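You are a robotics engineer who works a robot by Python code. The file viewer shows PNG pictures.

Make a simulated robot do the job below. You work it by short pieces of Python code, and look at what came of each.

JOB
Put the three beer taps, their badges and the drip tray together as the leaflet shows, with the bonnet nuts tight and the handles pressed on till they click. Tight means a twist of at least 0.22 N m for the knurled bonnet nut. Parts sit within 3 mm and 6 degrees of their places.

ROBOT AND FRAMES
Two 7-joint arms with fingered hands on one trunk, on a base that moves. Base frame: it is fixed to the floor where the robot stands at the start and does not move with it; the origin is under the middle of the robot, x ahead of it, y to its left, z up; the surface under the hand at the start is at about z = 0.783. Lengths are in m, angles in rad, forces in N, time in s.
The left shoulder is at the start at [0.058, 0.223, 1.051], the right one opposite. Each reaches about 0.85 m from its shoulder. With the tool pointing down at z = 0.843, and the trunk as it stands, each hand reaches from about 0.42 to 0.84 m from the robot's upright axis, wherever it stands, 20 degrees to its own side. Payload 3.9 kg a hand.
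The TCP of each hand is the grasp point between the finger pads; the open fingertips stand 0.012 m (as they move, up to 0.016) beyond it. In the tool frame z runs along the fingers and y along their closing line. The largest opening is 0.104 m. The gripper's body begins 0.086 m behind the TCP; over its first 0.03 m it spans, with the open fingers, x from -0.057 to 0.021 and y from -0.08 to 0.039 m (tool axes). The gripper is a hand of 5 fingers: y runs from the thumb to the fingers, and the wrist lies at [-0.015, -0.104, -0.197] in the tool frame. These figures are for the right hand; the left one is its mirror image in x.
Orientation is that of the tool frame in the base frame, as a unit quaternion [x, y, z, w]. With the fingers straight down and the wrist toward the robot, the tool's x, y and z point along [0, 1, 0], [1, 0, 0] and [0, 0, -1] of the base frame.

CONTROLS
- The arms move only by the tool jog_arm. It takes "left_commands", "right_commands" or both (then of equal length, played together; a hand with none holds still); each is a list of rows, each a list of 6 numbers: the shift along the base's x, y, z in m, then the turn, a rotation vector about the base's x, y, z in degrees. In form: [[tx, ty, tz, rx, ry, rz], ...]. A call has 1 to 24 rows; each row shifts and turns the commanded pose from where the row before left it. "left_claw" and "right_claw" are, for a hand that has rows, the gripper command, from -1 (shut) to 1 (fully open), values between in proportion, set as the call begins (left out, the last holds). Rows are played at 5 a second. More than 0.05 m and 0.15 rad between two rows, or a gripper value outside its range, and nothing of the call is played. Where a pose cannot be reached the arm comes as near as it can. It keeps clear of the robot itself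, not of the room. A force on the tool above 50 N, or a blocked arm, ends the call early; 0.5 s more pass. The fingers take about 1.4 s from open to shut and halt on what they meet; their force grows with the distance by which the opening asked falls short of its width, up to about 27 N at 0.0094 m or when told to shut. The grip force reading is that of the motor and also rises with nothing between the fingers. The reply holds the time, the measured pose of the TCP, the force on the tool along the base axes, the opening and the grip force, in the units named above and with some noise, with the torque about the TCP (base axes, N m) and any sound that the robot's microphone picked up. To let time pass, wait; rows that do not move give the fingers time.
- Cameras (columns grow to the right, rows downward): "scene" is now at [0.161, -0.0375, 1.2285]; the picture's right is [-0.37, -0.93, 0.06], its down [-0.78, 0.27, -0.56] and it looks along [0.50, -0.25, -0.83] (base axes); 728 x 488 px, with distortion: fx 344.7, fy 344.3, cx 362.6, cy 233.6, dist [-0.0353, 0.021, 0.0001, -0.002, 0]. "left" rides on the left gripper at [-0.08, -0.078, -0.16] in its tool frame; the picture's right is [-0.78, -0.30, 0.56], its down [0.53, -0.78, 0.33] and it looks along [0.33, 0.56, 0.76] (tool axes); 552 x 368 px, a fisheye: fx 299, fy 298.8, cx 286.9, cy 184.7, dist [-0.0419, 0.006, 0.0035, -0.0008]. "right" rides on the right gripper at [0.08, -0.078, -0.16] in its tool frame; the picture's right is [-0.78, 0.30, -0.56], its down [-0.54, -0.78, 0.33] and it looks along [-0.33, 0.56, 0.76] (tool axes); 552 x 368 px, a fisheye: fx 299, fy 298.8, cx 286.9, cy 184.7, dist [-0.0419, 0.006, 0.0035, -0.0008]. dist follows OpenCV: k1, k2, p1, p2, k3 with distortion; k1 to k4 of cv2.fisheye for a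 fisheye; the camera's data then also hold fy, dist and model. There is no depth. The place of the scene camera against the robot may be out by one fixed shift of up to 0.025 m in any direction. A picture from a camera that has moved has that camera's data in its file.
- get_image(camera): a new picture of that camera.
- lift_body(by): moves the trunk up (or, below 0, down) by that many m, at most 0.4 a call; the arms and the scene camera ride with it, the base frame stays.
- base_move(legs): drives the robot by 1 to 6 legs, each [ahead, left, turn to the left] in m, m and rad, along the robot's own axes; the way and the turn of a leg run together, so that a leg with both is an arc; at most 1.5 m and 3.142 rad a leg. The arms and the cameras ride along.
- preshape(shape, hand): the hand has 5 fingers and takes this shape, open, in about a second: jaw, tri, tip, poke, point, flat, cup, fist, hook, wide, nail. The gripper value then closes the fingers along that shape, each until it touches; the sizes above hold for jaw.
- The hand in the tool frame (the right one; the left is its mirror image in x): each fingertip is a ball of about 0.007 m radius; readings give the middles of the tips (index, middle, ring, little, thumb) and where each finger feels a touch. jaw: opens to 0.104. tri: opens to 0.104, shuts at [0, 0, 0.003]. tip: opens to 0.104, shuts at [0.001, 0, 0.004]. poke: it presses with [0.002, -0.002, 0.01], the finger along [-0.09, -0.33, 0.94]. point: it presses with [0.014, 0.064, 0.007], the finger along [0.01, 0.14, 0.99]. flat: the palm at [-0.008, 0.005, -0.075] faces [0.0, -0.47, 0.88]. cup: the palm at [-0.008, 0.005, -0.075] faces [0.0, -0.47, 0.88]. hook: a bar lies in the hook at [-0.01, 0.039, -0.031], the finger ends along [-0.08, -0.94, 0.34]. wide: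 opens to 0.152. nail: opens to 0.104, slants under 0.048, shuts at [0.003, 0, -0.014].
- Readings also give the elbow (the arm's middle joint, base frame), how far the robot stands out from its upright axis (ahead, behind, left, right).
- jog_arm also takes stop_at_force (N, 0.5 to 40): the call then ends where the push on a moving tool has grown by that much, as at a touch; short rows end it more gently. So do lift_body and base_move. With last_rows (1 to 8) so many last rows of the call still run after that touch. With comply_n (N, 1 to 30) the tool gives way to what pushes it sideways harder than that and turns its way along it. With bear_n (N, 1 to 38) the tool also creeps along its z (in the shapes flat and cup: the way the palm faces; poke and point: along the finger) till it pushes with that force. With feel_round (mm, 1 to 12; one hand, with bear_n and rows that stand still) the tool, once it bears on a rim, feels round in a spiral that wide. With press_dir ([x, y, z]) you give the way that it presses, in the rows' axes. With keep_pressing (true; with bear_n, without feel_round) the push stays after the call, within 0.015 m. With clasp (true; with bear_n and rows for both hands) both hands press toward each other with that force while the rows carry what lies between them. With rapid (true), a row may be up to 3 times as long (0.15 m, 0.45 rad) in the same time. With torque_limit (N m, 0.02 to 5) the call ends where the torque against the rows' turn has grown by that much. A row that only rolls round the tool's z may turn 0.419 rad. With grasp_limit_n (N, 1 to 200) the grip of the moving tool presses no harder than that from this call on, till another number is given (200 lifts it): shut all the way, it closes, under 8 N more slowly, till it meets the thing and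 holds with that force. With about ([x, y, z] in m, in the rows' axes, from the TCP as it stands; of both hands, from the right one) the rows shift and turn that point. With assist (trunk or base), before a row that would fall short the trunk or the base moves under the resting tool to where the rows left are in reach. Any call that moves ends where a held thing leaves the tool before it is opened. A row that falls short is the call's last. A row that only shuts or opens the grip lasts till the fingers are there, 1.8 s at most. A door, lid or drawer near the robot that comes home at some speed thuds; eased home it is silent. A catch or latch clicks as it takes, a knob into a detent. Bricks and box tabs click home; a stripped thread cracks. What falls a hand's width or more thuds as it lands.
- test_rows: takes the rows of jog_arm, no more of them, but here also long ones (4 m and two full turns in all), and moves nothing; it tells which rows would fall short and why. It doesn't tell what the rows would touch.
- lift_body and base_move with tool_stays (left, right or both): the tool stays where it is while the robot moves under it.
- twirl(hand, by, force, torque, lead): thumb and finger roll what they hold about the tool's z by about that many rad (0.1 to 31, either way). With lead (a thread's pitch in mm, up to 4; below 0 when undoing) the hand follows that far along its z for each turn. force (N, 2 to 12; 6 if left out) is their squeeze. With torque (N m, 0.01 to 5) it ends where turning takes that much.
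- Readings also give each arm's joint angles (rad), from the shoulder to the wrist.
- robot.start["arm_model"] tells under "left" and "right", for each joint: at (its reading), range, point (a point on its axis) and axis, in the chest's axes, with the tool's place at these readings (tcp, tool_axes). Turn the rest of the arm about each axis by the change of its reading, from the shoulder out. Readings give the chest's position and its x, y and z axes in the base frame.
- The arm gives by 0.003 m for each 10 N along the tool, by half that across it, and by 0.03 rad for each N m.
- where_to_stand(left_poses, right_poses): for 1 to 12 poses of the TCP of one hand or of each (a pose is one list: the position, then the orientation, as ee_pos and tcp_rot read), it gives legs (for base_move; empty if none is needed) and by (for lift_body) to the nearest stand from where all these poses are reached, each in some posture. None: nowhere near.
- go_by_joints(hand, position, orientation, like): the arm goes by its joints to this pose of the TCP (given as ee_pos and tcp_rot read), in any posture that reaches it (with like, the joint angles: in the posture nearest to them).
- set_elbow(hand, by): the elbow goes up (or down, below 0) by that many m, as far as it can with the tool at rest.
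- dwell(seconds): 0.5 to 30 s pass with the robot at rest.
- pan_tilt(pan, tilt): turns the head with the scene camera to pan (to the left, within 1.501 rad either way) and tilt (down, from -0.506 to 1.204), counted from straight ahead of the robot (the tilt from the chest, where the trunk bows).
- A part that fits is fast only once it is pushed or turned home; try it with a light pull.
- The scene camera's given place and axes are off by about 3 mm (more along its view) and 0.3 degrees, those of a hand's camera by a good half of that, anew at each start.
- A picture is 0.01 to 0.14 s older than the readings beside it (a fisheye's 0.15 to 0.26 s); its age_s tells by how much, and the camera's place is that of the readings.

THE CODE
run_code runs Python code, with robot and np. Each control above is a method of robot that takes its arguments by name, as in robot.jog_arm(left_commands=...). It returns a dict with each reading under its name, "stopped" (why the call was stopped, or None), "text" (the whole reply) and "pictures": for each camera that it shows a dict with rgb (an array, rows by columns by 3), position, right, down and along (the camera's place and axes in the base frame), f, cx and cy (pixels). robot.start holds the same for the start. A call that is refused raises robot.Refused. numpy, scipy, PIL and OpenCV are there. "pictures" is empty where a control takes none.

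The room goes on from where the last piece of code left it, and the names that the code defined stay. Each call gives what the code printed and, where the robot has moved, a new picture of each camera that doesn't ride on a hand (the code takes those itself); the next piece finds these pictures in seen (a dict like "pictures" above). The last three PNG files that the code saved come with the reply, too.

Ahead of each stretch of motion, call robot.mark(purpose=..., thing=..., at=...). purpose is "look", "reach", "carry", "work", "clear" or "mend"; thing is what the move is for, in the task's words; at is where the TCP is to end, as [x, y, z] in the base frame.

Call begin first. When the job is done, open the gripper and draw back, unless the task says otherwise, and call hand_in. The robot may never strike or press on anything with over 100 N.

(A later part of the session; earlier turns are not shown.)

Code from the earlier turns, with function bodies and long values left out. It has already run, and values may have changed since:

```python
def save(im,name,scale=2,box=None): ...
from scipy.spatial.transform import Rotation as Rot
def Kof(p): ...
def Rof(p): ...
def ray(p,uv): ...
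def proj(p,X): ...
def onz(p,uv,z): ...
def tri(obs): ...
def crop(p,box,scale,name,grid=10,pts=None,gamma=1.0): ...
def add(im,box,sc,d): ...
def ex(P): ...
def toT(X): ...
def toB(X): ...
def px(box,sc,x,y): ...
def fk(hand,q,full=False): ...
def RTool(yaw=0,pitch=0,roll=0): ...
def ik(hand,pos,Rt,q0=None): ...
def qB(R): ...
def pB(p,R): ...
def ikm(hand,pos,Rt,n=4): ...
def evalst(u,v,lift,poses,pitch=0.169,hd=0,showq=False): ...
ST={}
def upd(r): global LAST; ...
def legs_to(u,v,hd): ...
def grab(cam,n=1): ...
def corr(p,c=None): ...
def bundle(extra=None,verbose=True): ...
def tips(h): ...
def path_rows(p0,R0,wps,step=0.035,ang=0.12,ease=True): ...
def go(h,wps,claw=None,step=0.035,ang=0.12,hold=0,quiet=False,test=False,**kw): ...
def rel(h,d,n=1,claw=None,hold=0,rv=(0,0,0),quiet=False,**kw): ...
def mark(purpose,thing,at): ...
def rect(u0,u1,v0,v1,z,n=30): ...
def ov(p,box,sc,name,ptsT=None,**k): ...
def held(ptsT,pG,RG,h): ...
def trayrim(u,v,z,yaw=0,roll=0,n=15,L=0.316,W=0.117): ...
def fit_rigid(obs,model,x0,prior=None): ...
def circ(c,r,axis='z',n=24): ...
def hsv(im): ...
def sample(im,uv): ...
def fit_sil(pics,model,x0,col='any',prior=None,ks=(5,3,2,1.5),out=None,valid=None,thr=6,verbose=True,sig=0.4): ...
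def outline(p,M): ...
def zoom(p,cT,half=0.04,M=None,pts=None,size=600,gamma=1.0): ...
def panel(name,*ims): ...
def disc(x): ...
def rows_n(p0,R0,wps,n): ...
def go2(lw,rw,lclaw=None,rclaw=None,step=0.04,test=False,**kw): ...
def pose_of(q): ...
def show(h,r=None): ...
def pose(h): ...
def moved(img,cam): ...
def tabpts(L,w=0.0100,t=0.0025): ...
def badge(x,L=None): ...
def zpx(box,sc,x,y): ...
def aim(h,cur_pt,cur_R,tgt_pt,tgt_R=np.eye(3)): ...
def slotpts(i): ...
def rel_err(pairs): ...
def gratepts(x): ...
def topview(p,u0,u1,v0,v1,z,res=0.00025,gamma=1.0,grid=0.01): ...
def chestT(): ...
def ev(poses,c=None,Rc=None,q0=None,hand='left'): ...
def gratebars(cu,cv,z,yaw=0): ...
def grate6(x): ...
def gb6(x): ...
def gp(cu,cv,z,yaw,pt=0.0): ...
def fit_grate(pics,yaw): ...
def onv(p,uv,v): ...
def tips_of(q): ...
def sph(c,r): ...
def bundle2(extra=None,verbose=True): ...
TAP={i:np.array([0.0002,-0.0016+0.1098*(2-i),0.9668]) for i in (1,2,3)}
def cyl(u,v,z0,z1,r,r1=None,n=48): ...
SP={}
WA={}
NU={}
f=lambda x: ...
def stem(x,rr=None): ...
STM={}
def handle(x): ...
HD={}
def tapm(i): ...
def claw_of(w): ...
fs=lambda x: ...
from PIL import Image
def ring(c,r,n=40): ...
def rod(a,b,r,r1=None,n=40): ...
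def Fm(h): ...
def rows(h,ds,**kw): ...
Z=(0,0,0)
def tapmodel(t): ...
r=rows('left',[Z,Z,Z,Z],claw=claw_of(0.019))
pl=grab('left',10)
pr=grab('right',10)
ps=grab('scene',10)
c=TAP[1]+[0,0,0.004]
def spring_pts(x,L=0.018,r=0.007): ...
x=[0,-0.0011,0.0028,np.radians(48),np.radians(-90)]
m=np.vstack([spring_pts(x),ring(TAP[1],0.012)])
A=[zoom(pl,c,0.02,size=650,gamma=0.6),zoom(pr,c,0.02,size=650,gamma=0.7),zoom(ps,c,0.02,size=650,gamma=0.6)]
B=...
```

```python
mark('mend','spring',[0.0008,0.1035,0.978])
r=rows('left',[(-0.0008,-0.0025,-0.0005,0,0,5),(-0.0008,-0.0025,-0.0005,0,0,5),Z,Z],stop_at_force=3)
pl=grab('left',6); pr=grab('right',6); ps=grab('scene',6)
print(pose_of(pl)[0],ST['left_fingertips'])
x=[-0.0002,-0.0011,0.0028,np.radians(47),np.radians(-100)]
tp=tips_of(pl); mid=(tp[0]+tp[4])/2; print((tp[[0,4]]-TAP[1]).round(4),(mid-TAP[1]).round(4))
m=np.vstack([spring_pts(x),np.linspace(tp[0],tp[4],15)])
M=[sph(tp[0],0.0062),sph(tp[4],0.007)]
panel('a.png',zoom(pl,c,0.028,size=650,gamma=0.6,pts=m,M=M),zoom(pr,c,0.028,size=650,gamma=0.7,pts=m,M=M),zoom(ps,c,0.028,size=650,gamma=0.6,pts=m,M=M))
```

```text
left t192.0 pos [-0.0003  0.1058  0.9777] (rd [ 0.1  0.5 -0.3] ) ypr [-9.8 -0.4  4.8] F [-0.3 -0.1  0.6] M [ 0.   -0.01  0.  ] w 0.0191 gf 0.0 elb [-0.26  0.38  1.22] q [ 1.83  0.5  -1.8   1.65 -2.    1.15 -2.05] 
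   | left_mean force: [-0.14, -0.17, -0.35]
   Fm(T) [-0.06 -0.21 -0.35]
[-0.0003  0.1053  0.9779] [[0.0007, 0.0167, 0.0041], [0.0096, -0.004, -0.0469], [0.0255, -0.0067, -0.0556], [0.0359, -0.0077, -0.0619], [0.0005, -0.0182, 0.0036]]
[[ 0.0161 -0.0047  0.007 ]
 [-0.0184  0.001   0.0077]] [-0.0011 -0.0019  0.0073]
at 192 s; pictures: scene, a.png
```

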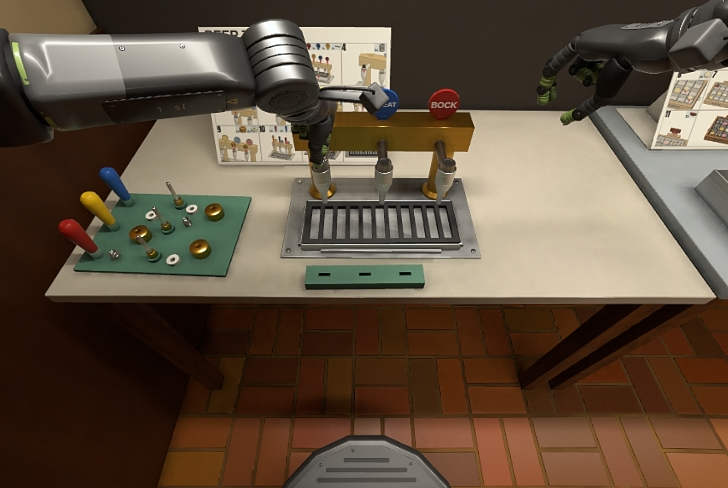

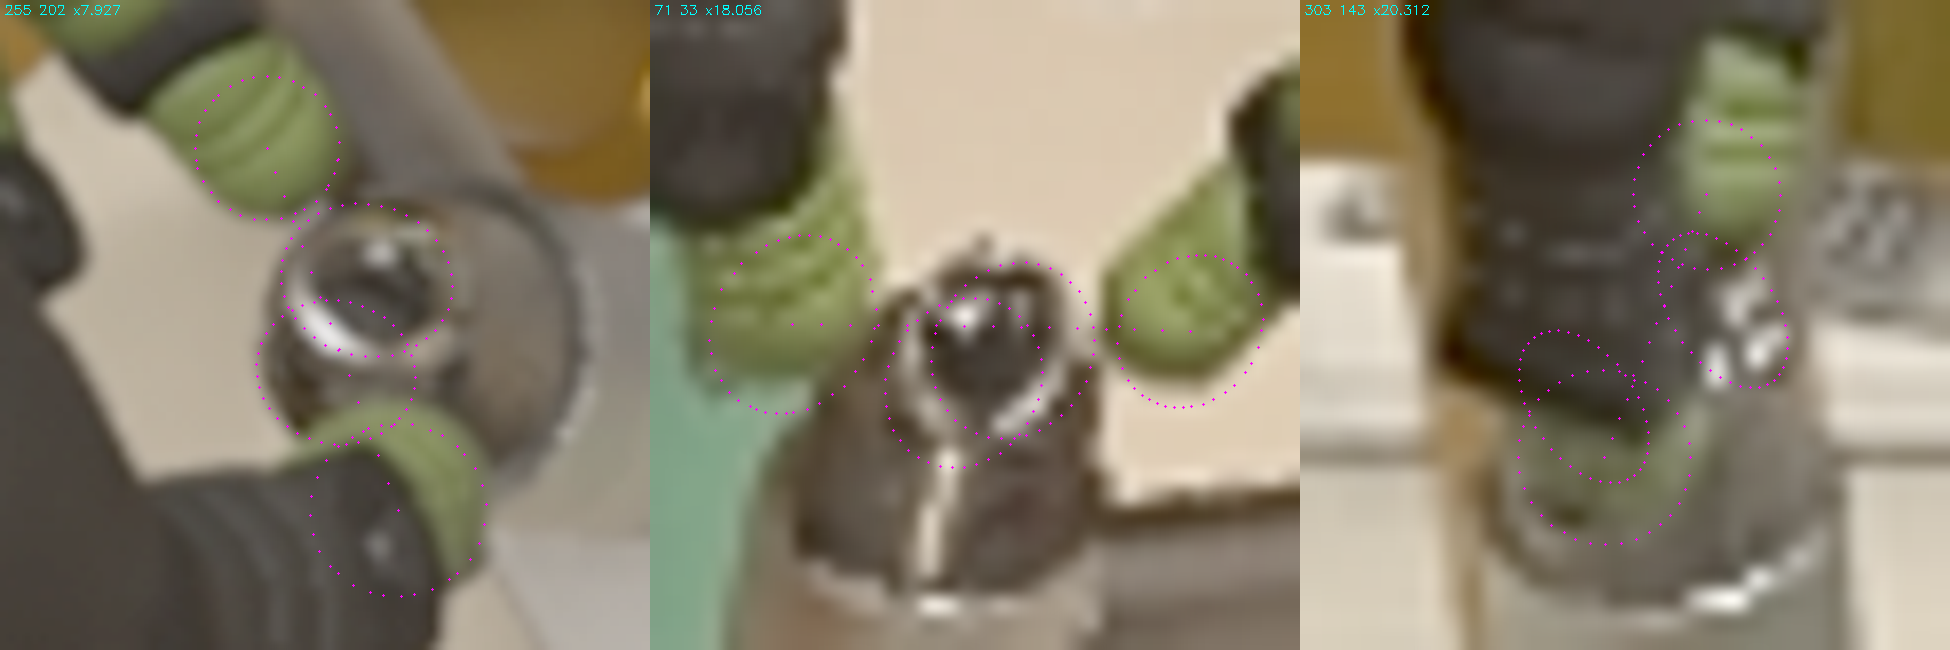

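```python
r=rows('left',[(0.0012,-0.002,-0.0003),Z])
r=rows('left',[Z],claw=-1,grasp_limit_n=6)
pl=grab('left',6); pr=grab('right',6); ps=grab('scene',6)
r=upd(robot.dwell(seconds=0.5)); show('left')
pl=grab('left',6); pr=grab('right',6); ps=grab('scene',6)
print(pose_of(pl)[0],ST['left_fingertips'])
tp=tips_of(pl); mid=(tp[0]+tp[4])/2; print((tp[[0,4]]-TAP[1]).round(4),(mid-TAP[1]).round(4))
m=np.vstack([spring_pts(x),np.linspace(tp[0],tp[4],15)])
M=[sph(tp[0],0.0062),sph(tp[4],0.007)]
A=[zoom(pl,c,0.028,size=650,gamma=0.6),zoom(pr,c,0.028,size=650,gamma=0.7),zoom(ps,c,0.028,size=650,gamma=0.6)]
B=[zoom(pl,c,0.028,size=650,gamma=0.6,pts=m,M=M),zoom(pr,c,0.028,size=650,gamma=0.7,pts=m,M=M),zoom(ps,c,0.028,size=650,gamma=0.6,pts=m,M=M)]
Image.fromarray(np.vstack([np.hstack(A),np.hstack(B)])).save('a.png')
```

```text
left t192.6 pos [0.0013 0.104  0.9768] (rd [-0.3 -0.2  0.1] ) ypr [-9.9 -0.3  4.8] F [-1.1 -0.2  0.1] M [ 0.01  0.02 -0.03] w 0.0191 gf 0.0 elb [-0.25  0.38  1.21] q [ 1.83  0.49 -1.8   1.64 -2.    1.15 -2.05] 
   Fm(T) [-1.09 -0.24  0.1 ]
left t193.5 pos [0.0013 0.1043 0.9768] (rd [-0.3 -0.1  0.1] ) ypr [-9.9 -0.3  4.8] F [ 0.   0.2 -0.7] M [0.04 0.01 0.01] w 0.0119 gf 6.3 elb [-0.25  0.38  1.21] q [ 1.83  0.49 -1.8   1.64 -2.    1.15 -2.05] 
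   | left_mean force: [-0.07, -0.24, 0.13]
   | left_touch: [[-0.0027, 0.0071, 0.0041], -, -, -, [-0.0012, -0.0086, 0.0035]]
   Fm(T) [ 0.03 -0.25  0.13]
left t194.0 pos [0.0012 0.1042 0.9767] (rd [-0.3 -0.1  0.1] ) ypr [-9.9 -0.3  4.8] F [ 0.4  0.1 -0.6] M [0.03 0.01 0.  ] w 0.0122 gf 5.6 elb [-0.25  0.38  1.21] q [ 1.83  0.49 -1.8   1.64 -2.    1.15 -2.05] 
   | left_mean force: [0.12, 0.0, -0.3]
   | left_touch: [[-0.0011, 0.007, 0.0039], -, -, -, [-0.001, -0.0074, 0.0038]]
[0.0015 0.1044 0.9767] [[-0.0002, 0.0108, 0.0041], [0.0079, -0.0041, -0.0545], [0.0245, -0.0072, -0.0621], [0.0357, -0.0088, -0.0683], [0.0004, -0.0142, 0.0033]]
[[ 0.0119 -0.0055  0.0057]
 [-0.0126 -0.0007  0.0067]] [-0.0003 -0.0031  0.0062]
at 194 s; pictures: scene, a.png
```

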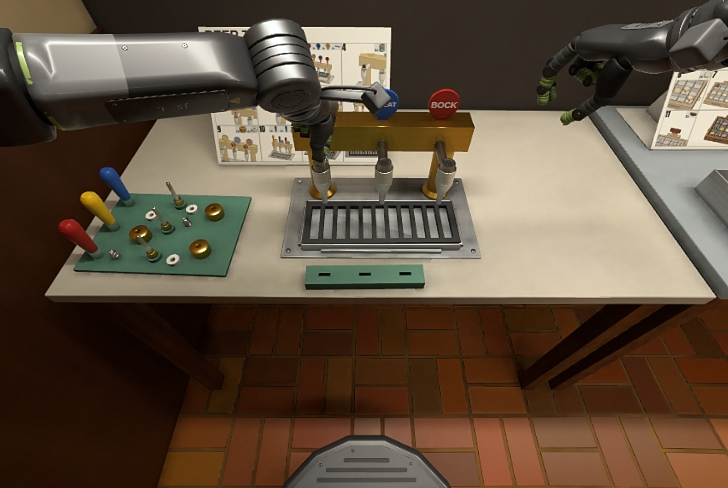

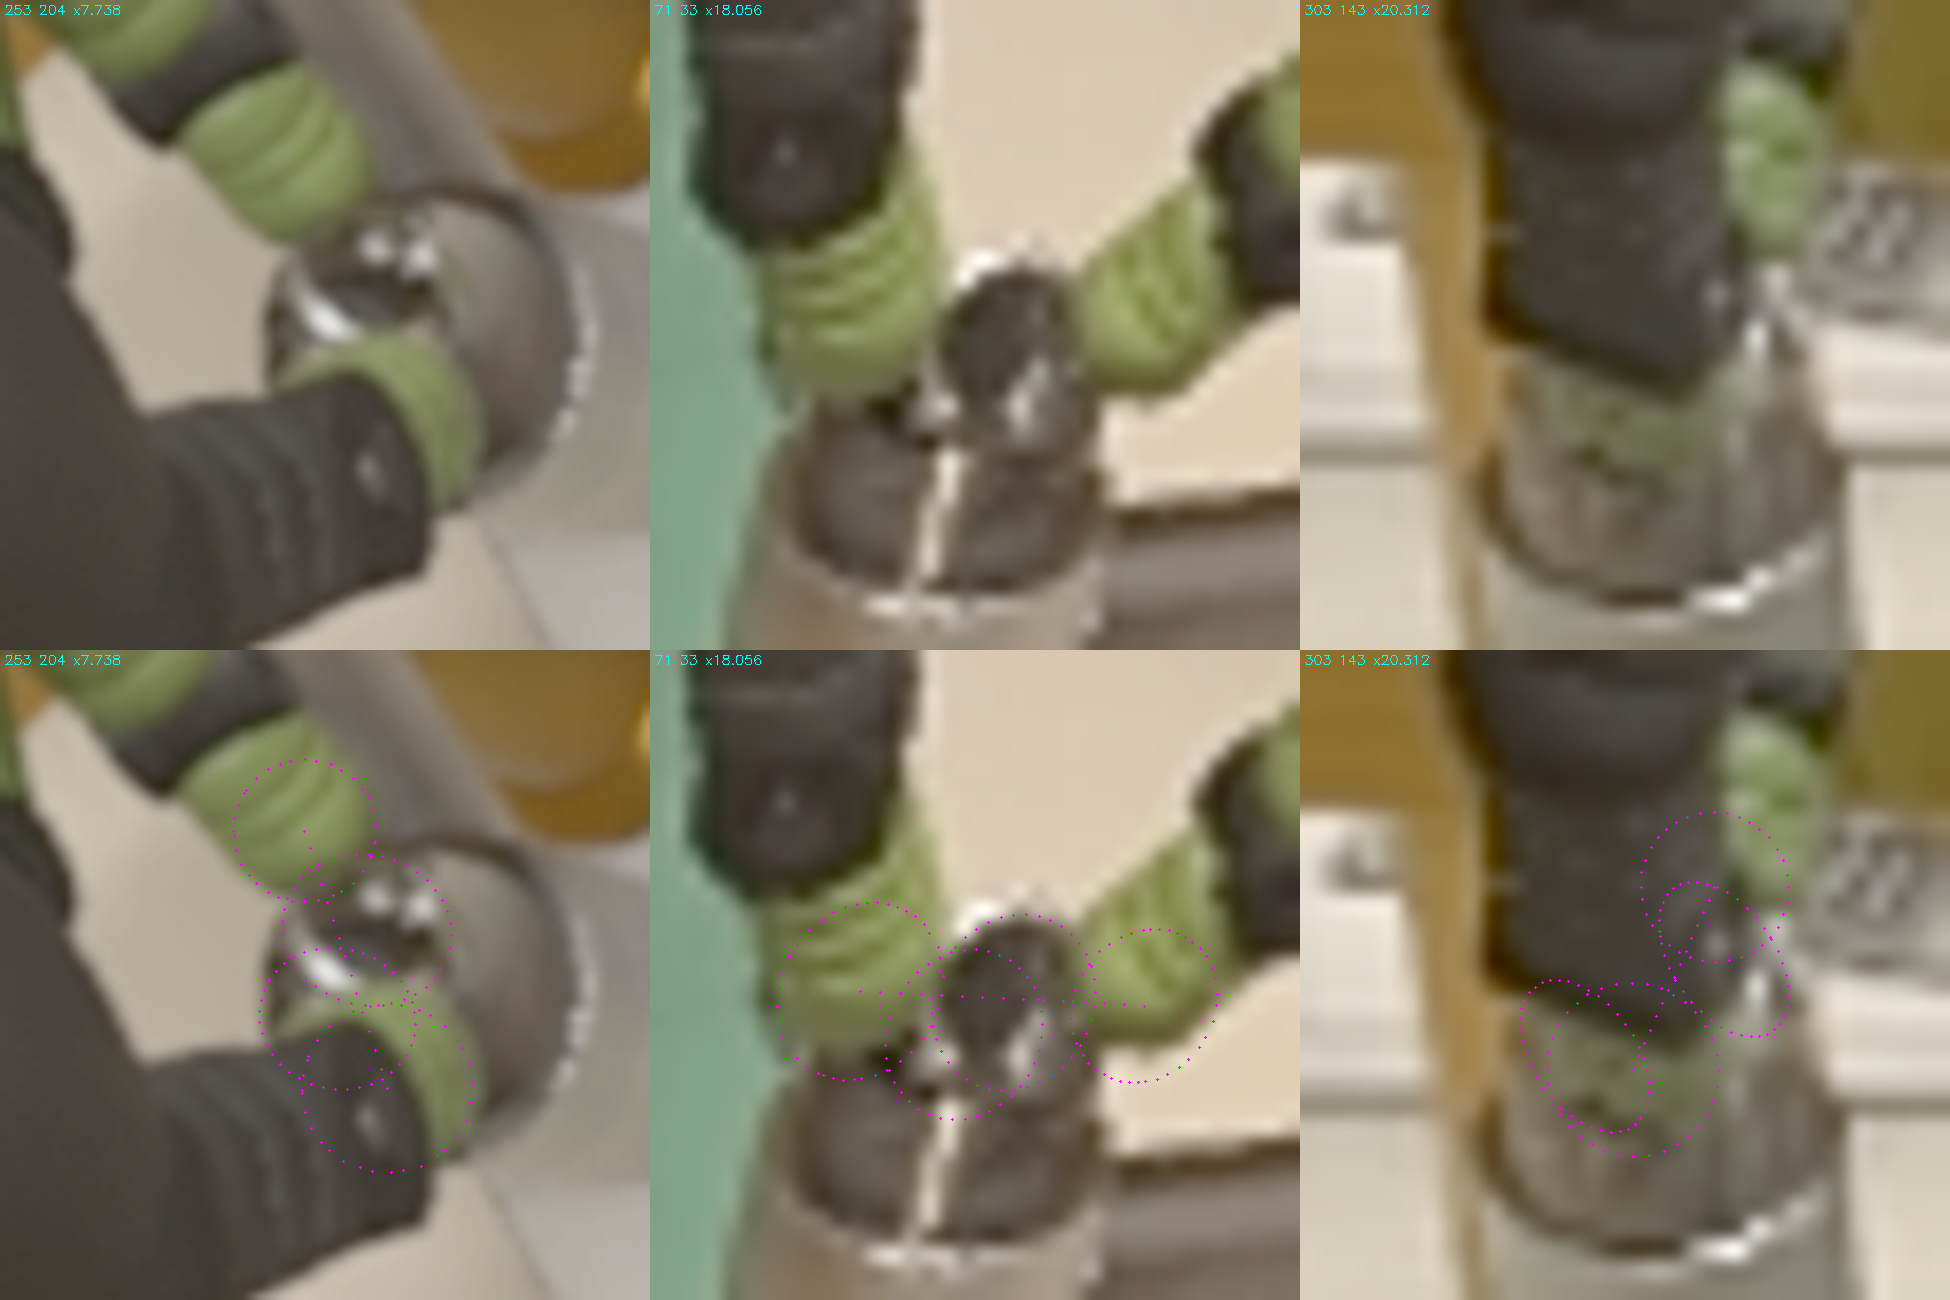

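```python
p,R=pose('left')
At=np.array([-0.0013,-0.0005,0.0048]); A0=p+R@At
def wp(dv,dz,dr,du=0):
    Rn=Rot.from_rotvec(np.radians(dr)*np.array([0.985,-0.174,0])).as_matrix()@R
    return (A0+[du+0.17*dv,dv,dz]-Rn@At,Rn)
W=[wp(-0.0007,0.0018,-5),wp(-0.0005,0.0028,-12),wp(0.0003,0.0032,-21)]
W2=[wp(0.0022,0.0032,-32),wp(0.0041,0.003,-42)]
go('left',W+W2,test=True)
ST.pop('left_mean force',None)
r=go('left',W,ang=0.07,hold=3,stop_at_force=4); print(Fm('left'))
pl=grab('left',6); pr=grab('right',6); ps=grab('scene',6)
print(pose_of(pl)[0],ST['left_fingertips'],W[-1][0])
tp=tips_of(pl); mid=(tp[0]+tp[4])/2; print((tp[[0,4]]-TAP[1]).round(4),(mid-TAP[1]).round(4))
panel('a.png',zoom(pl,c,0.028,size=650,gamma=0.6),zoom(pr,c,0.028,size=650,gamma=0.7),zoom(ps,c,0.028,size=650,gamma=0.6))
```

```text
8 every row is in reach
left fingertips at the last pose, as now bent (base frame): [[0.469, -0.22, 0.976], [0.48, -0.177, 1.017], [0.487, -0.159, 1.013], [0.493, -0.148, 1.011], [0.449, -0.205, 0.976]]
left t196.2 pos [0.0009 0.1054 0.9802] (rd [-1.2  0.2 -0.4] ) ypr [ -9.9  -0.1 -16.2] F [ 0.1 -0.5 -0.6] M [-0.02 -0.04  0.03] w 0.0122 gf 6.0 elb [-0.28  0.43  1.18] q [ 1.72  0.67 -1.69  1.65 -1.86  0.9  -2.11] 
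   | left_mean force: [-0.14, 0.08, 0.0]
   | left_touch: [[-0.0012, 0.0071, 0.0041], -, -, -, [-0.0003, -0.0078, 0.0037]]
[-0.1601  0.0191  0.    ]
[0.0021 0.1052 0.9807] [[-0.0002, 0.0108, 0.0041], [0.008, -0.0014, -0.0589], [0.0262, -0.0047, -0.0657], [0.037, -0.0055, -0.0711], [0.0004, -0.0142, 0.0033]] [0.0015 0.1062 0.9793]
[[ 0.0123 -0.0062  0.01  ]
 [-0.0122 -0.0011  0.0106]] [ 0.     -0.0036  0.0103]
at 196 s; pictures: scene, a.png
```

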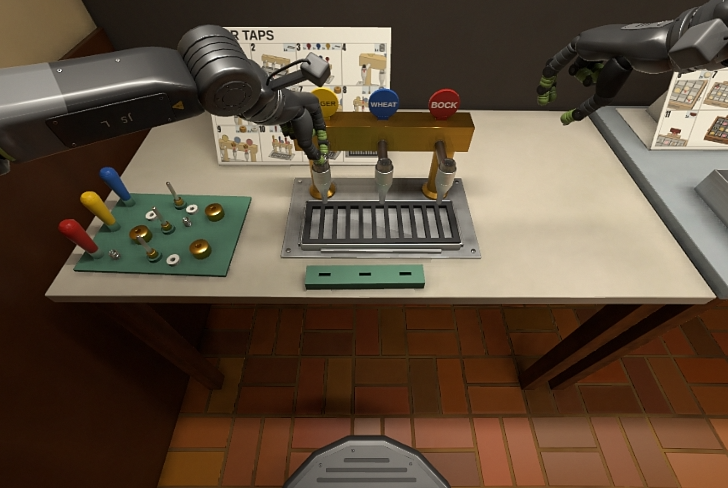

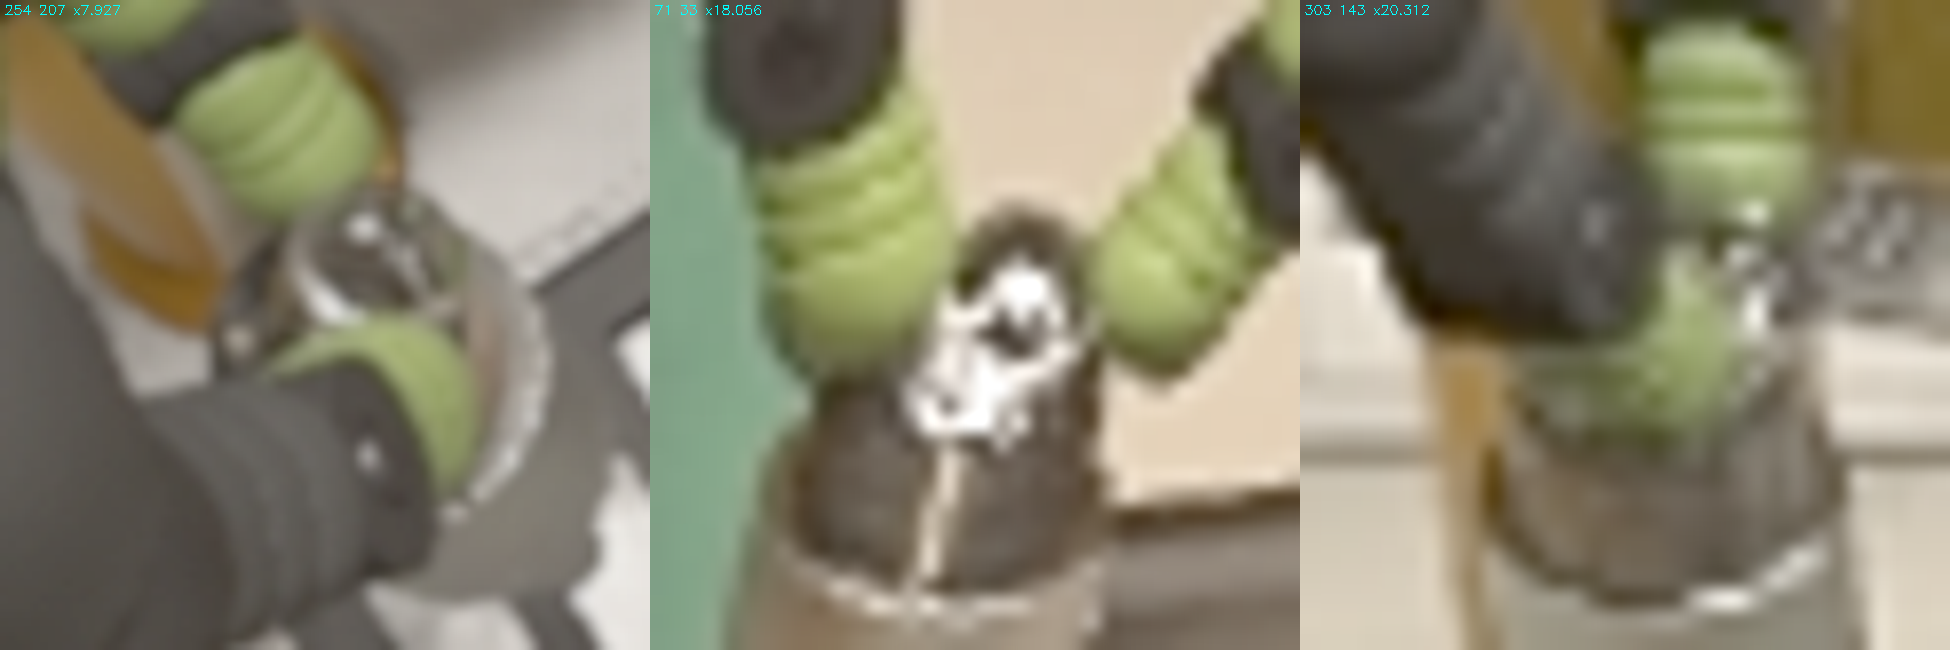

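```python
W2=[wp(0.0020,0.0028,-32),wp(0.004,0.0022,-42),wp(0.0043,0.0003,-43)]
ST.pop('left_mean force',None)
r=go('left',W2,ang=0.07,step=0.002,hold=3,stop_at_force=3); print(Fm('left'))
pl=grab('left',6); pr=grab('right',6); ps=grab('scene',6)
print(pose_of(pl)[0],ST['left_fingertips'],W2[-1][0])
tp=tips_of(pl); mid=(tp[0]+tp[4])/2; print((tp[[0,4]]-TAP[1]).round(4),(mid-TAP[1]).round(4))
panel('a.png',zoom(pl,c,0.028,size=650,gamma=0.6),zoom(pr,c,0.028,size=650,gamma=0.7),zoom(ps,c,0.028,size=650,gamma=0.6))
```

```text
left t198.6 pos [0.0039 0.1107 0.975 ] (rd [-0.4  0.1 -0.8] ) ypr [-10.2  -0.5 -38.4] F [-0.3  0.4  0.6] M [ 0.03  0.05 -0.02] w 0.0117 gf 6.0 elb [-0.3   0.46  1.13] q [ 1.53  0.79 -1.55  1.59 -1.53  0.64 -2.35] 
   | left_mean force: [-0.31, -0.17, 0.61]
   | left_touch: [[-0.0018, 0.0071, 0.0041], -, -, -, [0.0013, -0.009, 0.0046]]
[-0.2192 -0.2774  0.61  ]
[0.0043 0.1106 0.9758] [[-0.0002, 0.0108, 0.0041], [0.008, -0.0014, -0.0589], [0.0262, -0.0047, -0.0657], [0.037, -0.0055, -0.0711], [0.0004, -0.0142, 0.0033]] [0.0025 0.1116 0.9751]
[[ 0.0142 -0.0021  0.0058]
 [-0.0102  0.0033  0.0063]] [0.002  0.0006 0.0061]
at 199 s; pictures: scene, a.png
```

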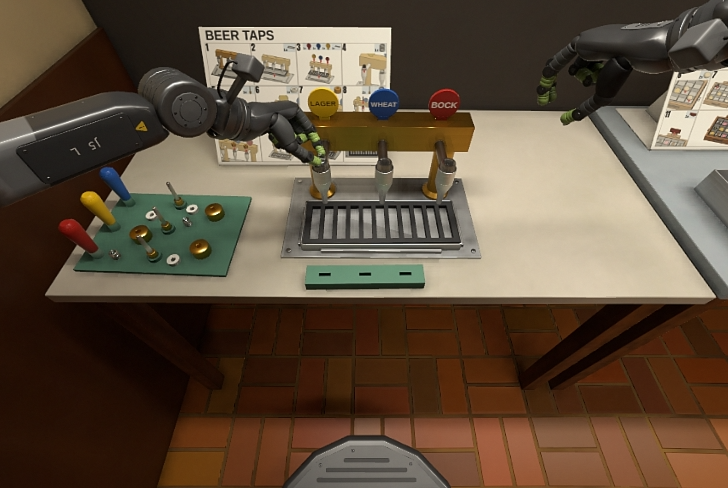

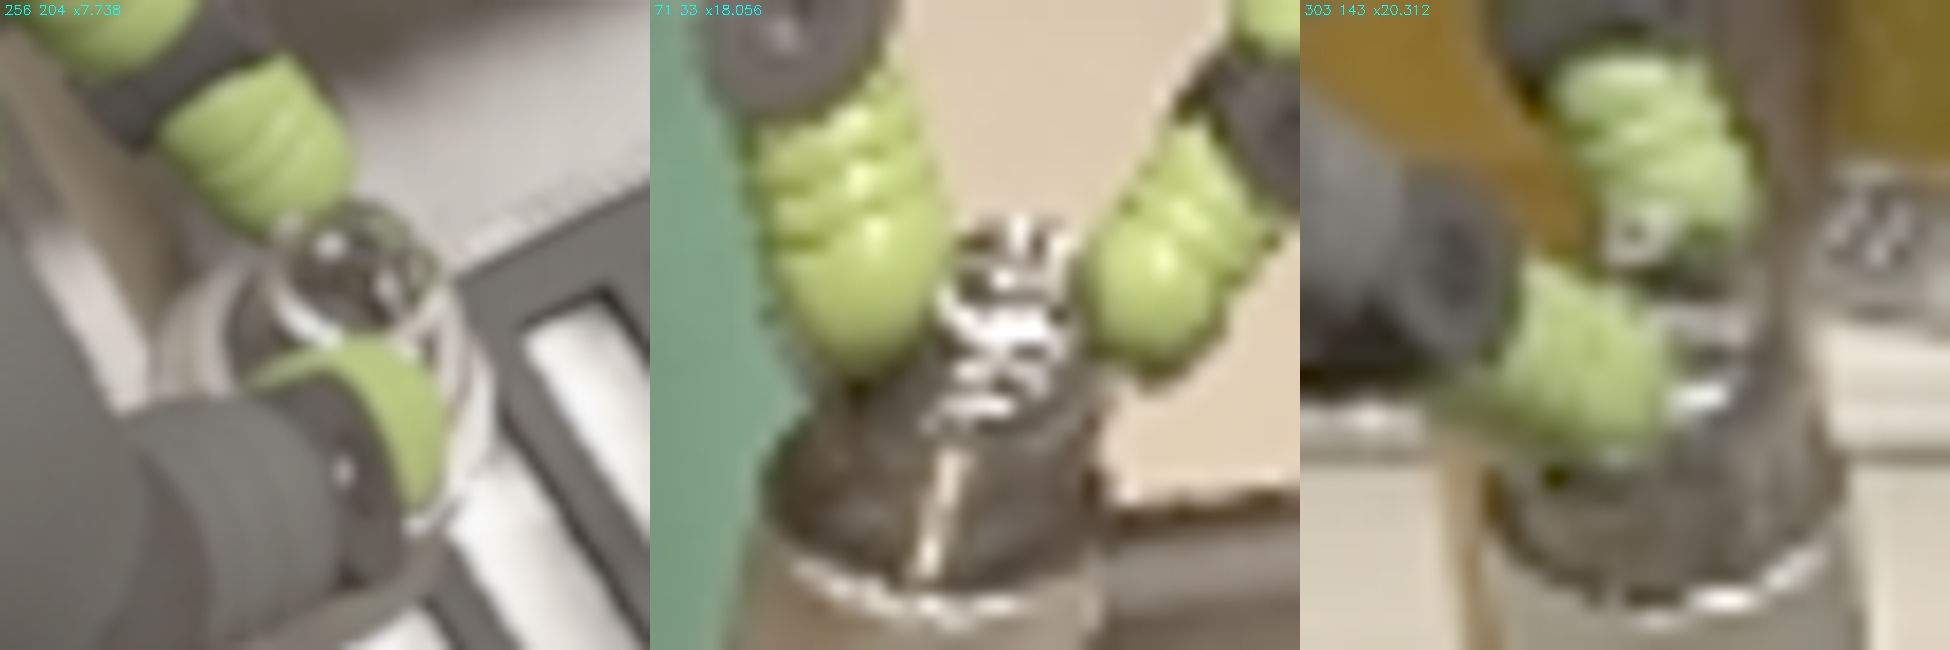

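```python
mark('clear','spring',pose('left')[0])
r=rows('left',[Z,Z],claw=claw_of(0.022))
pl=grab('left',6); pr=grab('right',6); ps=grab('scene',6)
panel('a.png',zoom(pl,c,0.028,size=650,gamma=0.6),zoom(pr,c,0.028,size=650,gamma=0.7),zoom(ps,c,0.028,size=650,gamma=0.6))
```

```text
left t200.4 pos [0.0042 0.1107 0.9749] (rd [ 0.  -0.3 -0.4] ) ypr [-10.2  -0.5 -38.4] F [-0.9  0.7  0.3] M [-0.01  0.04  0.01] w 0.0215 gf 0.2 elb [-0.3   0.47  1.14] q [ 1.53  0.79 -1.55  1.59 -1.53  0.64 -2.35] 
   | left_mean force: [0.07, -0.01, 0.36]
   Fm(T) [0.07 0.02 0.36]
at 200 s; pictures: scene, a.png
```

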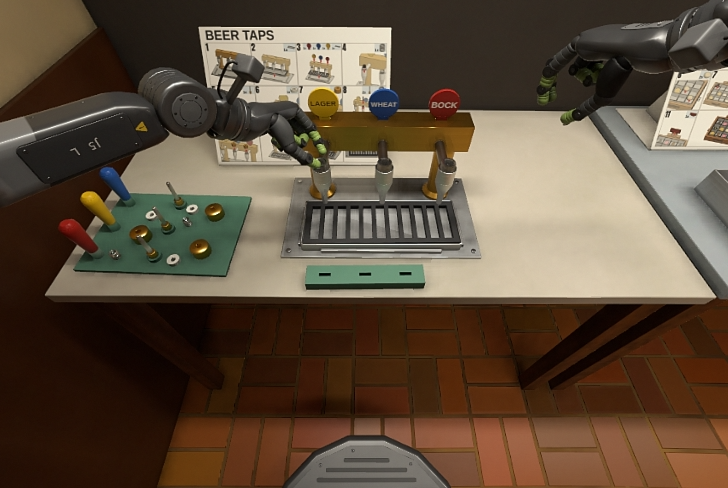

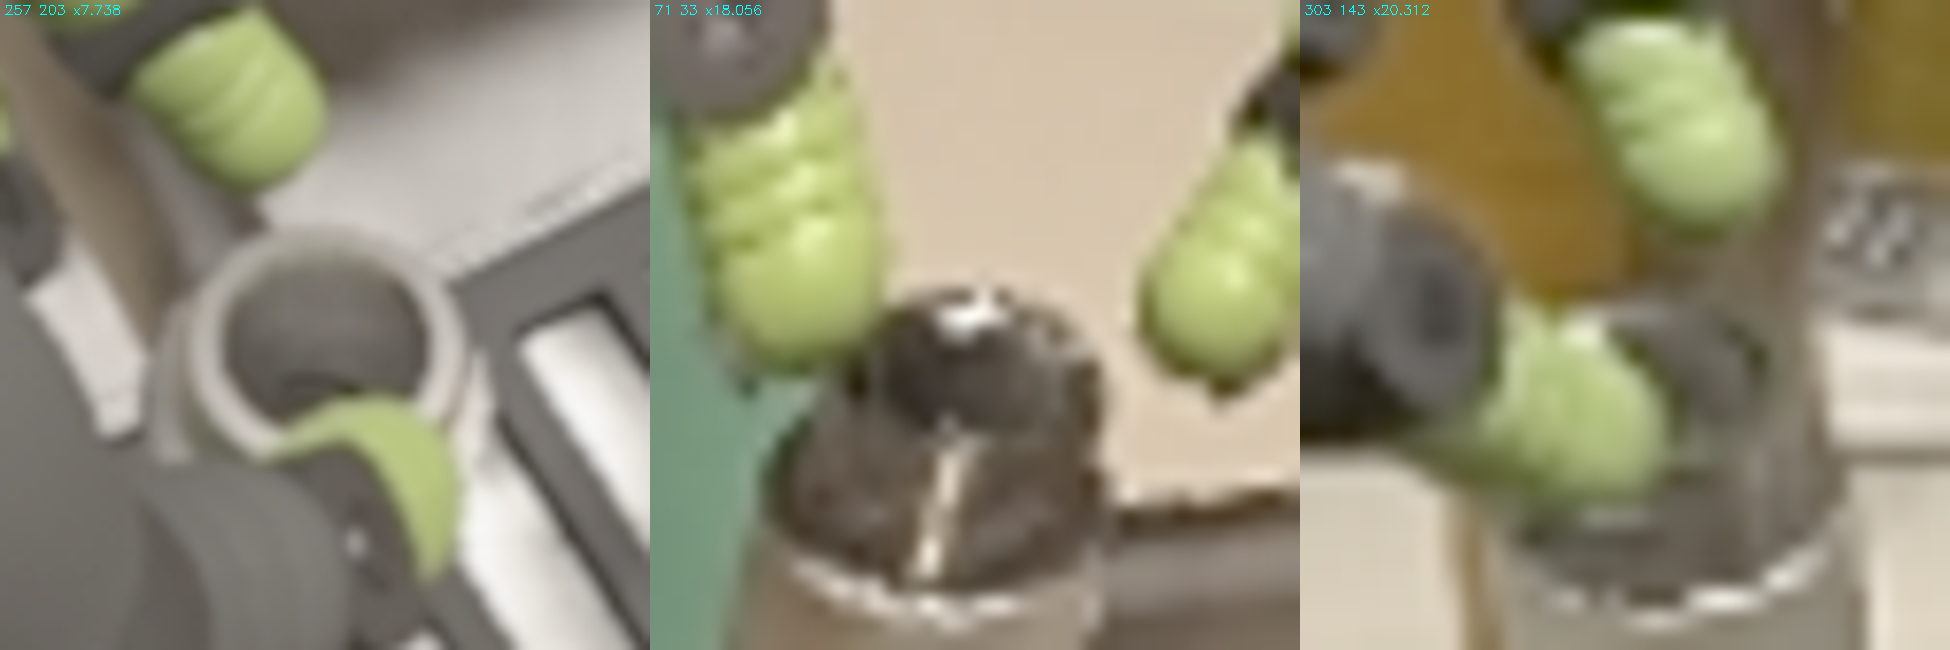

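```python
pl=grab('left',8)
ims=[]
for i in (1,2):
    ims.append(zoom(pl,TAP[i],0.02,size=650,gamma=0.8,pts=np.vstack([ring(TAP[i],0.009),ring(TAP[i],0.012),ring(TAP[i]-[0,0,0.0135],0.016),ring(TAP[i]-[0,0,0.03],0.007)])))
ims.append(zoom(pr,TAP[1],0.02,size=650,gamma=0.7,pts=np.vstack([ring(TAP[1],0.009),ring(TAP[1],0.012),ring(TAP[1]-[0,0,0.0135],0.016)])))
panel('a.png',*ims)
print(pose_of(pl)[0],pose('left')[0],toT(corr(pl)['position']))
Image.fromarray(pl['rgb']).resize((1104,736)).save('l.png')
print(STM,WA,NU,HD,SP)
```

```text
[0.0042 0.111  0.9753] [0.0042 0.1107 0.9749] [-0.0628  0.1595  1.1492]
{1: array([0.0612, 0.4393, 0.8549, 0.004 , 0.8094, 0.008 ]), 2: array([-0.0086,  0.4423,  0.8571,  0.004 ,  0.8082,  0.0085]), 3: array([-0.0786,  0.4444,  0.8584,  0.004 ,  0.8098,  0.008 ])} {'A': array([0.0274, 0.4904, 0.7974, 0.0116]), 'B': array([0.0461, 0.4082, 0.7975, 0.0114]), 'C': array([-0.0876,  0.404 ,  0.7976,  0.0116])} {'A': array([-0.0297,  0.4886,  0.8097,  0.0175]), 'B': array([0.0328, 0.3531, 0.8095, 0.0175]), 'C': array([-0.0651,  0.3547,  0.8099,  0.0177])} {'blue': array([0.0657, 0.554 , 0.8099, 0.8912, 0.0089, 0.0152]), 'yellow': array([-0.0041,  0.5569,  0.8104,  0.8912,  0.0095,  0.0152]), 'red': array([-0.0728,  0.5616,  0.8072,  0.8888,  0.0088,  0.0158])} {'A': array([-0.0776,  0.5224,  0.8054,  0.0067]), 'B': array([-0.092 ,  0.4851,  0.8043,  0.0065]), 'C': array([0.0072, 0.4056, 0.806 , 0.0066])}
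at 200 s; pictures: a.png, l.png
```

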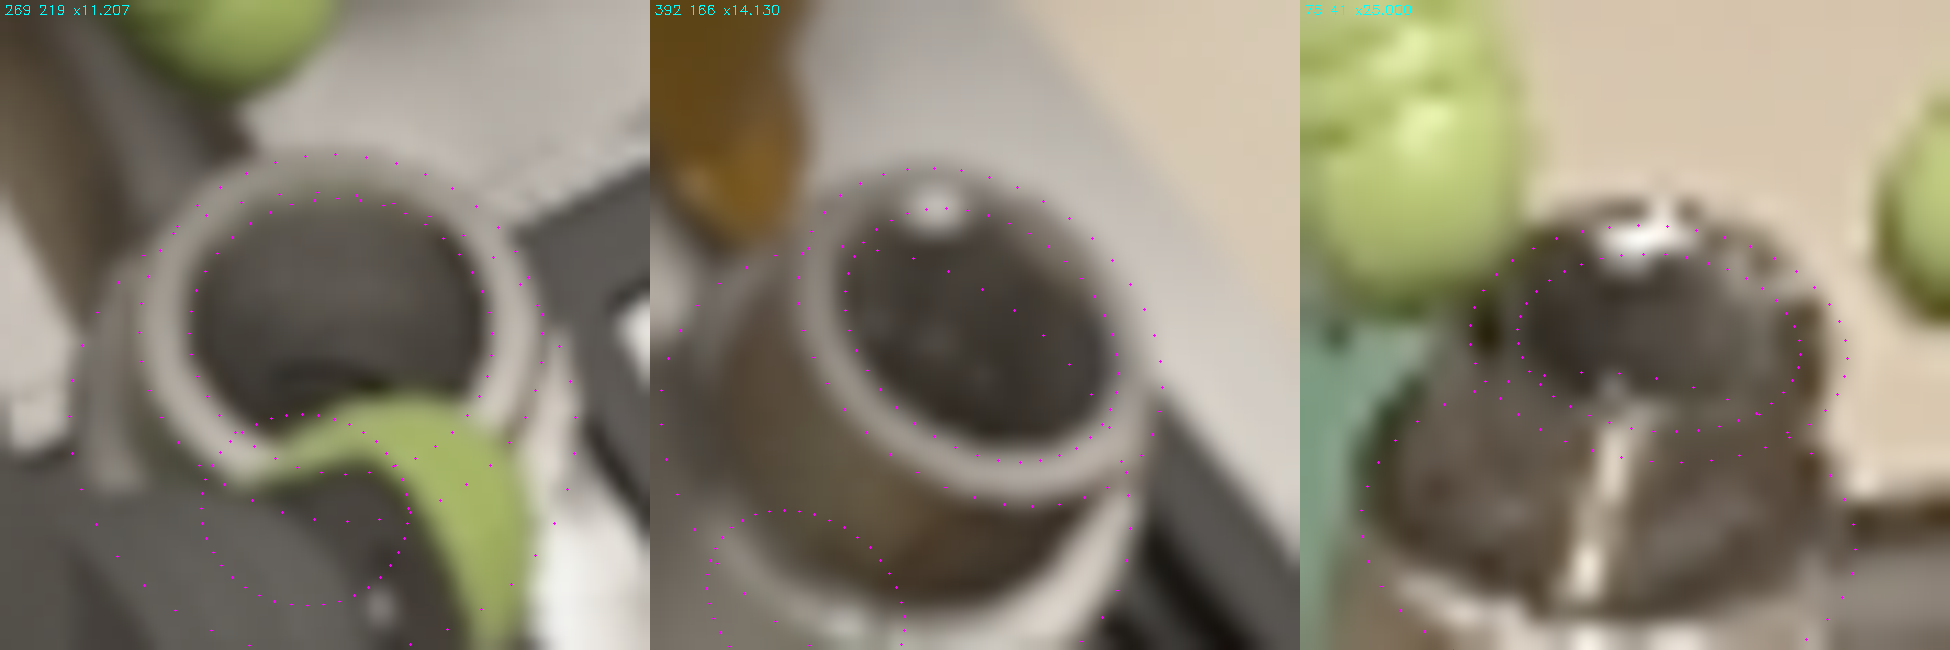

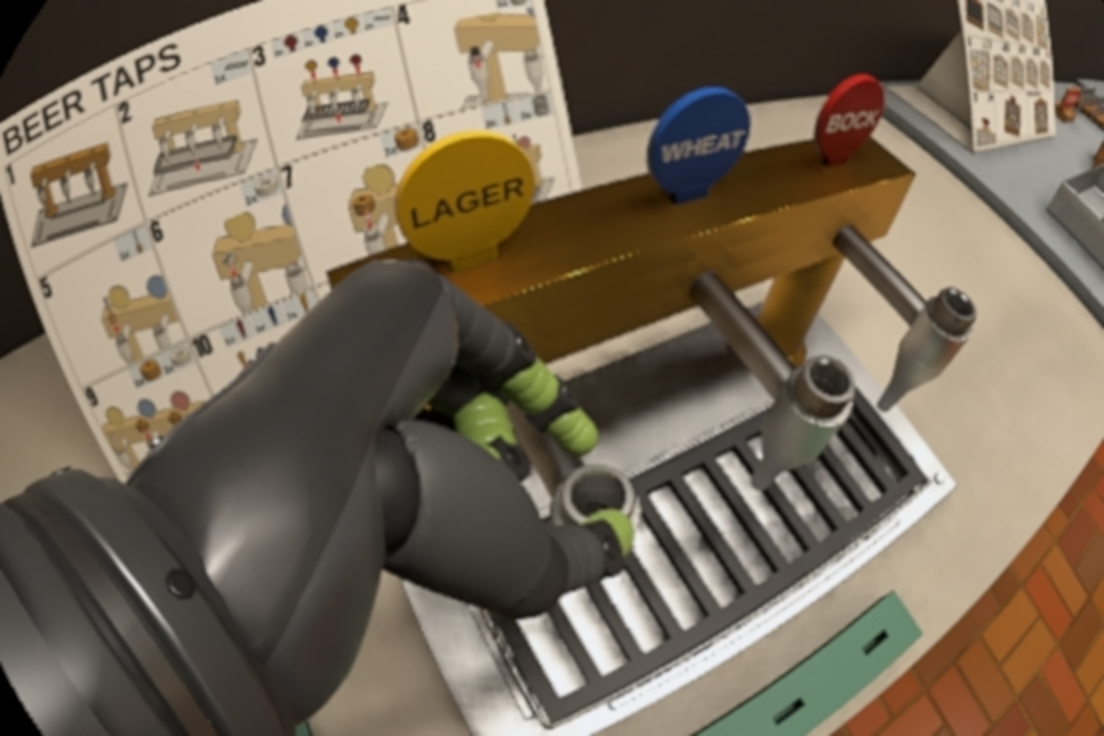

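```python
p,R=pose('left')
S=STM[2]; Rg=RTool(0,0,0); PC=np.array([-0.0004,-0.0015,0.004])
g=np.array([S[0],S[1],0.838])-Rg@PC
W=[(p+[0,0.012,0.022],R),(np.array([0.0,0.22,1.0]),RTool(-7,0,-22)),(np.array([-0.005,0.38,0.95]),RTool(-2,0,-5)),(g+[0,-0.003,0.055],Rg),(g+[0,0,0.03],Rg),(g,Rg)]
go('left',W,test=True)
mark('reach','stem',g)
r=go('left',W,step=0.04,hold=2)
pl=grab('left',5); ps=grab('scene',5); pr=grab('right',5)
tp=tips_of(pl); print(g,pose_of(pl)[0],tp[[0,4]])
cs=np.array([S[0],S[1],0.825])
Ms=stem([S[0],S[1],0.8585,0.004,0.8095,0.008])
panel('a.png',zoom(pl,cs,0.05,size=650,gamma=0.7,M=Ms,pts=np.linspace(tp[0],tp[4],12)),zoom(pr,cs,0.05,size=650,gamma=0.7,M=Ms,pts=np.linspace(tp[0],tp[4],12)),zoom(ps,cs,0.05,size=650,gamma=0.7,M=Ms,pts=np.linspace(tp[0],tp[4],12)))
```

```text
14 every row is in reach
left fingertips at the last pose, as now bent (base frame): [[0.598, 0.093, 0.838], [0.581, 0.109, 0.891], [0.585, 0.126, 0.898], [0.587, 0.136, 0.905], [0.564, 0.107, 0.839]]
left t204.0 pos [-0.0082  0.444   0.8437] (rd [-0.4 -0.4 -1. ] ) ypr [ 0.1 -0.1 -0.1] F [ 0.3 -0.4  0.7] M [0.01 0.04 0.  ] w 0.0215 gf 0.1 elb [-0.39  0.53  1.14] q [ 1.52  1.14 -1.8   1.48 -1.91  0.66 -2.6 ] 
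   | left_mean force: [0.12, 0.24, 0.02]
[-0.0071  0.4427  0.842 ] [-0.0078  0.4445  0.8446] [[ 0.01    0.4436  0.8407]
 [-0.0272  0.4442  0.8419]]
at 204 s; pictures: scene, a.png
```

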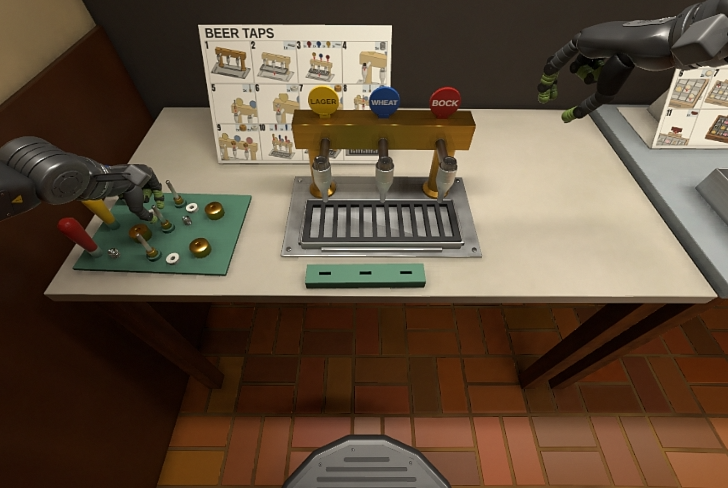

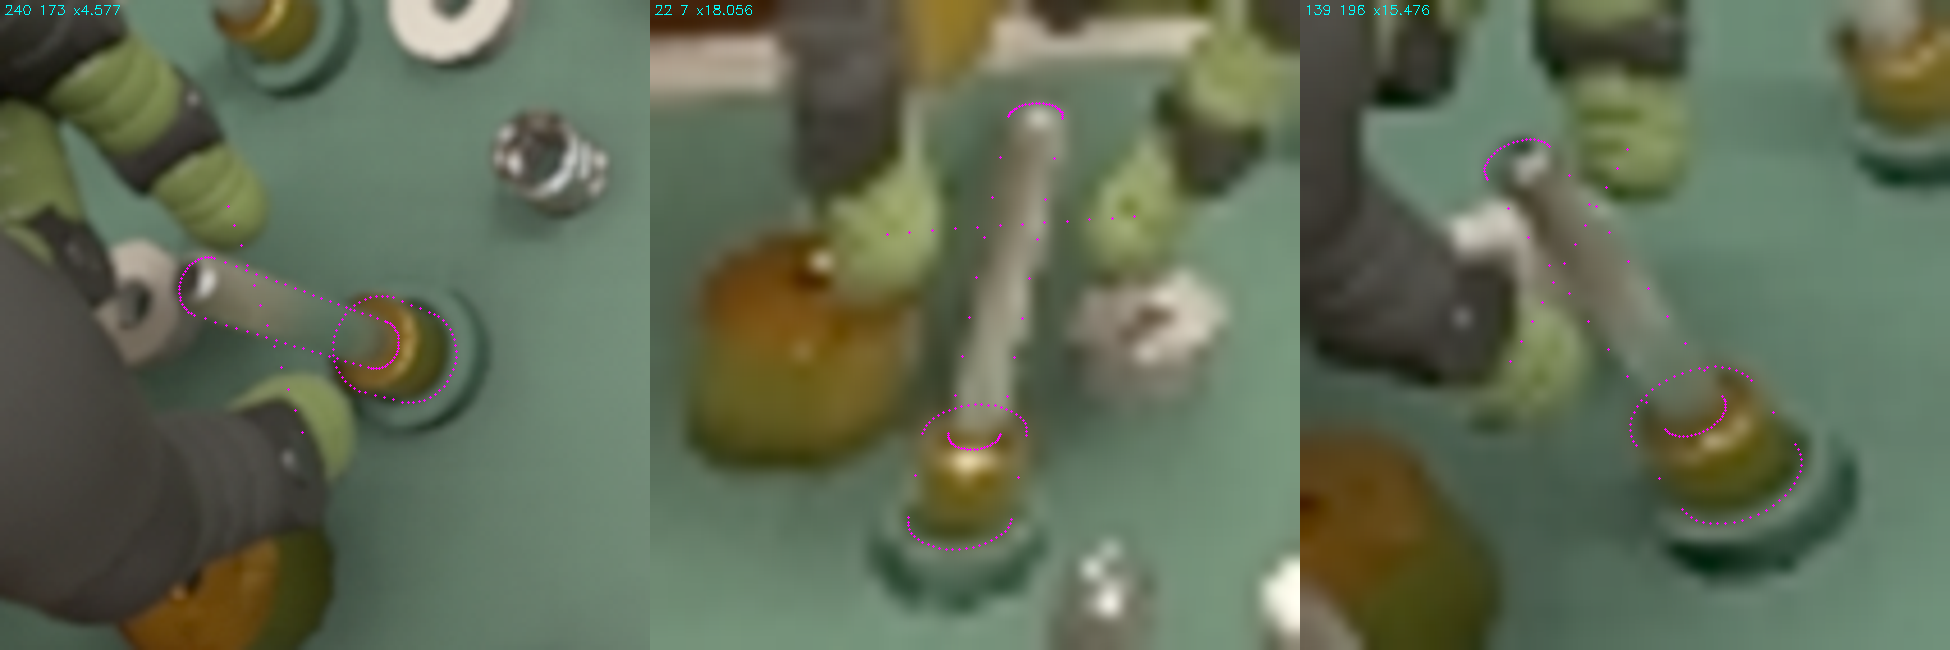

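```python
r=rows('left',[(0.0007,-0.0018,-0.003),Z])
r=rows('left',[Z],claw=-1,grasp_limit_n=5)
r=upd(robot.dwell(seconds=0.5)); show('left'); print(ST['left_fingertips'])
pl=grab('left',5); ps=grab('scene',5)
tp=tips_of(pl); print(pose_of(pl)[0],tp[[0,4]])
panel('a.png',zoom(pl,cs,0.05,size=650,gamma=0.7,M=Ms,pts=np.linspace(tp[0],tp[4],12)),zoom(ps,cs,0.05,size=650,gamma=0.7,M=Ms,pts=np.linspace(tp[0],tp[4],12)))
```

```text
left t204.6 pos [-0.0083  0.4415  0.8405] (rd [-0.   0.  -0.6] ) ypr [ 0.2 -0.  -0. ] F [-0.1  0.4  0.3] M [-0.05 -0.02  0.01] w 0.0215 gf 0.1 elb [-0.39  0.53  1.14] q [ 1.52  1.13 -1.8   1.47 -1.92  0.66 -2.6 ] 
   Fm(T) [-0.06  0.41  0.3 ]
left t206.1 pos [-0.0085  0.4415  0.8404] (rd [ 0.  -0.  -0.6] ) ypr [ 0.2 -0.  -0. ] F [ 0.1 -0.1  0.3] M [ 0.01 -0.02 -0.01] w 0.0019 gf 4.9 elb [-0.39  0.53  1.14] q [ 1.52  1.14 -1.8   1.47 -1.92  0.65 -2.6 ] 
   | left_mean force: [-0.21, -0.22, -0.01]
   | left_touch: [[-0.0001, 0.0033, 0.0035], -, -, -, [0.0005, -0.0055, 0.0031]]
   Fm(T) [-0.11 -0.28 -0.01]
left t206.6 pos [-0.0084  0.4416  0.8405] (rd [ 0.   0.  -0.7] ) ypr [ 0.2 -0.  -0. ] F [ 0.2 -0.5  0.5] M [-0.03 -0.01  0.01] w 0.0016 gf 5.0 elb [-0.39  0.53  1.14] q [ 1.52  1.13 -1.8   1.47 -1.92  0.65 -2.6 ] 
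   | left_mean force: [0.03, 0.29, -0.02]
   | left_touch: [[0.0001, 0.0033, 0.0049], -, -, -, [0.0017, -0.0046, 0.0031]]
[[-0.0009, 0.0072, 0.0053], [0.0092, -0.0028, -0.0565], [0.0251, -0.0057, -0.0633], [0.0357, -0.0073, -0.0692], [0.0012, -0.0105, 0.0027]]
[-0.0084  0.4415  0.8411] [[-0.0012  0.4406  0.8358]
 [-0.0189  0.4427  0.8384]]
at 207 s; pictures: scene, a.png
```

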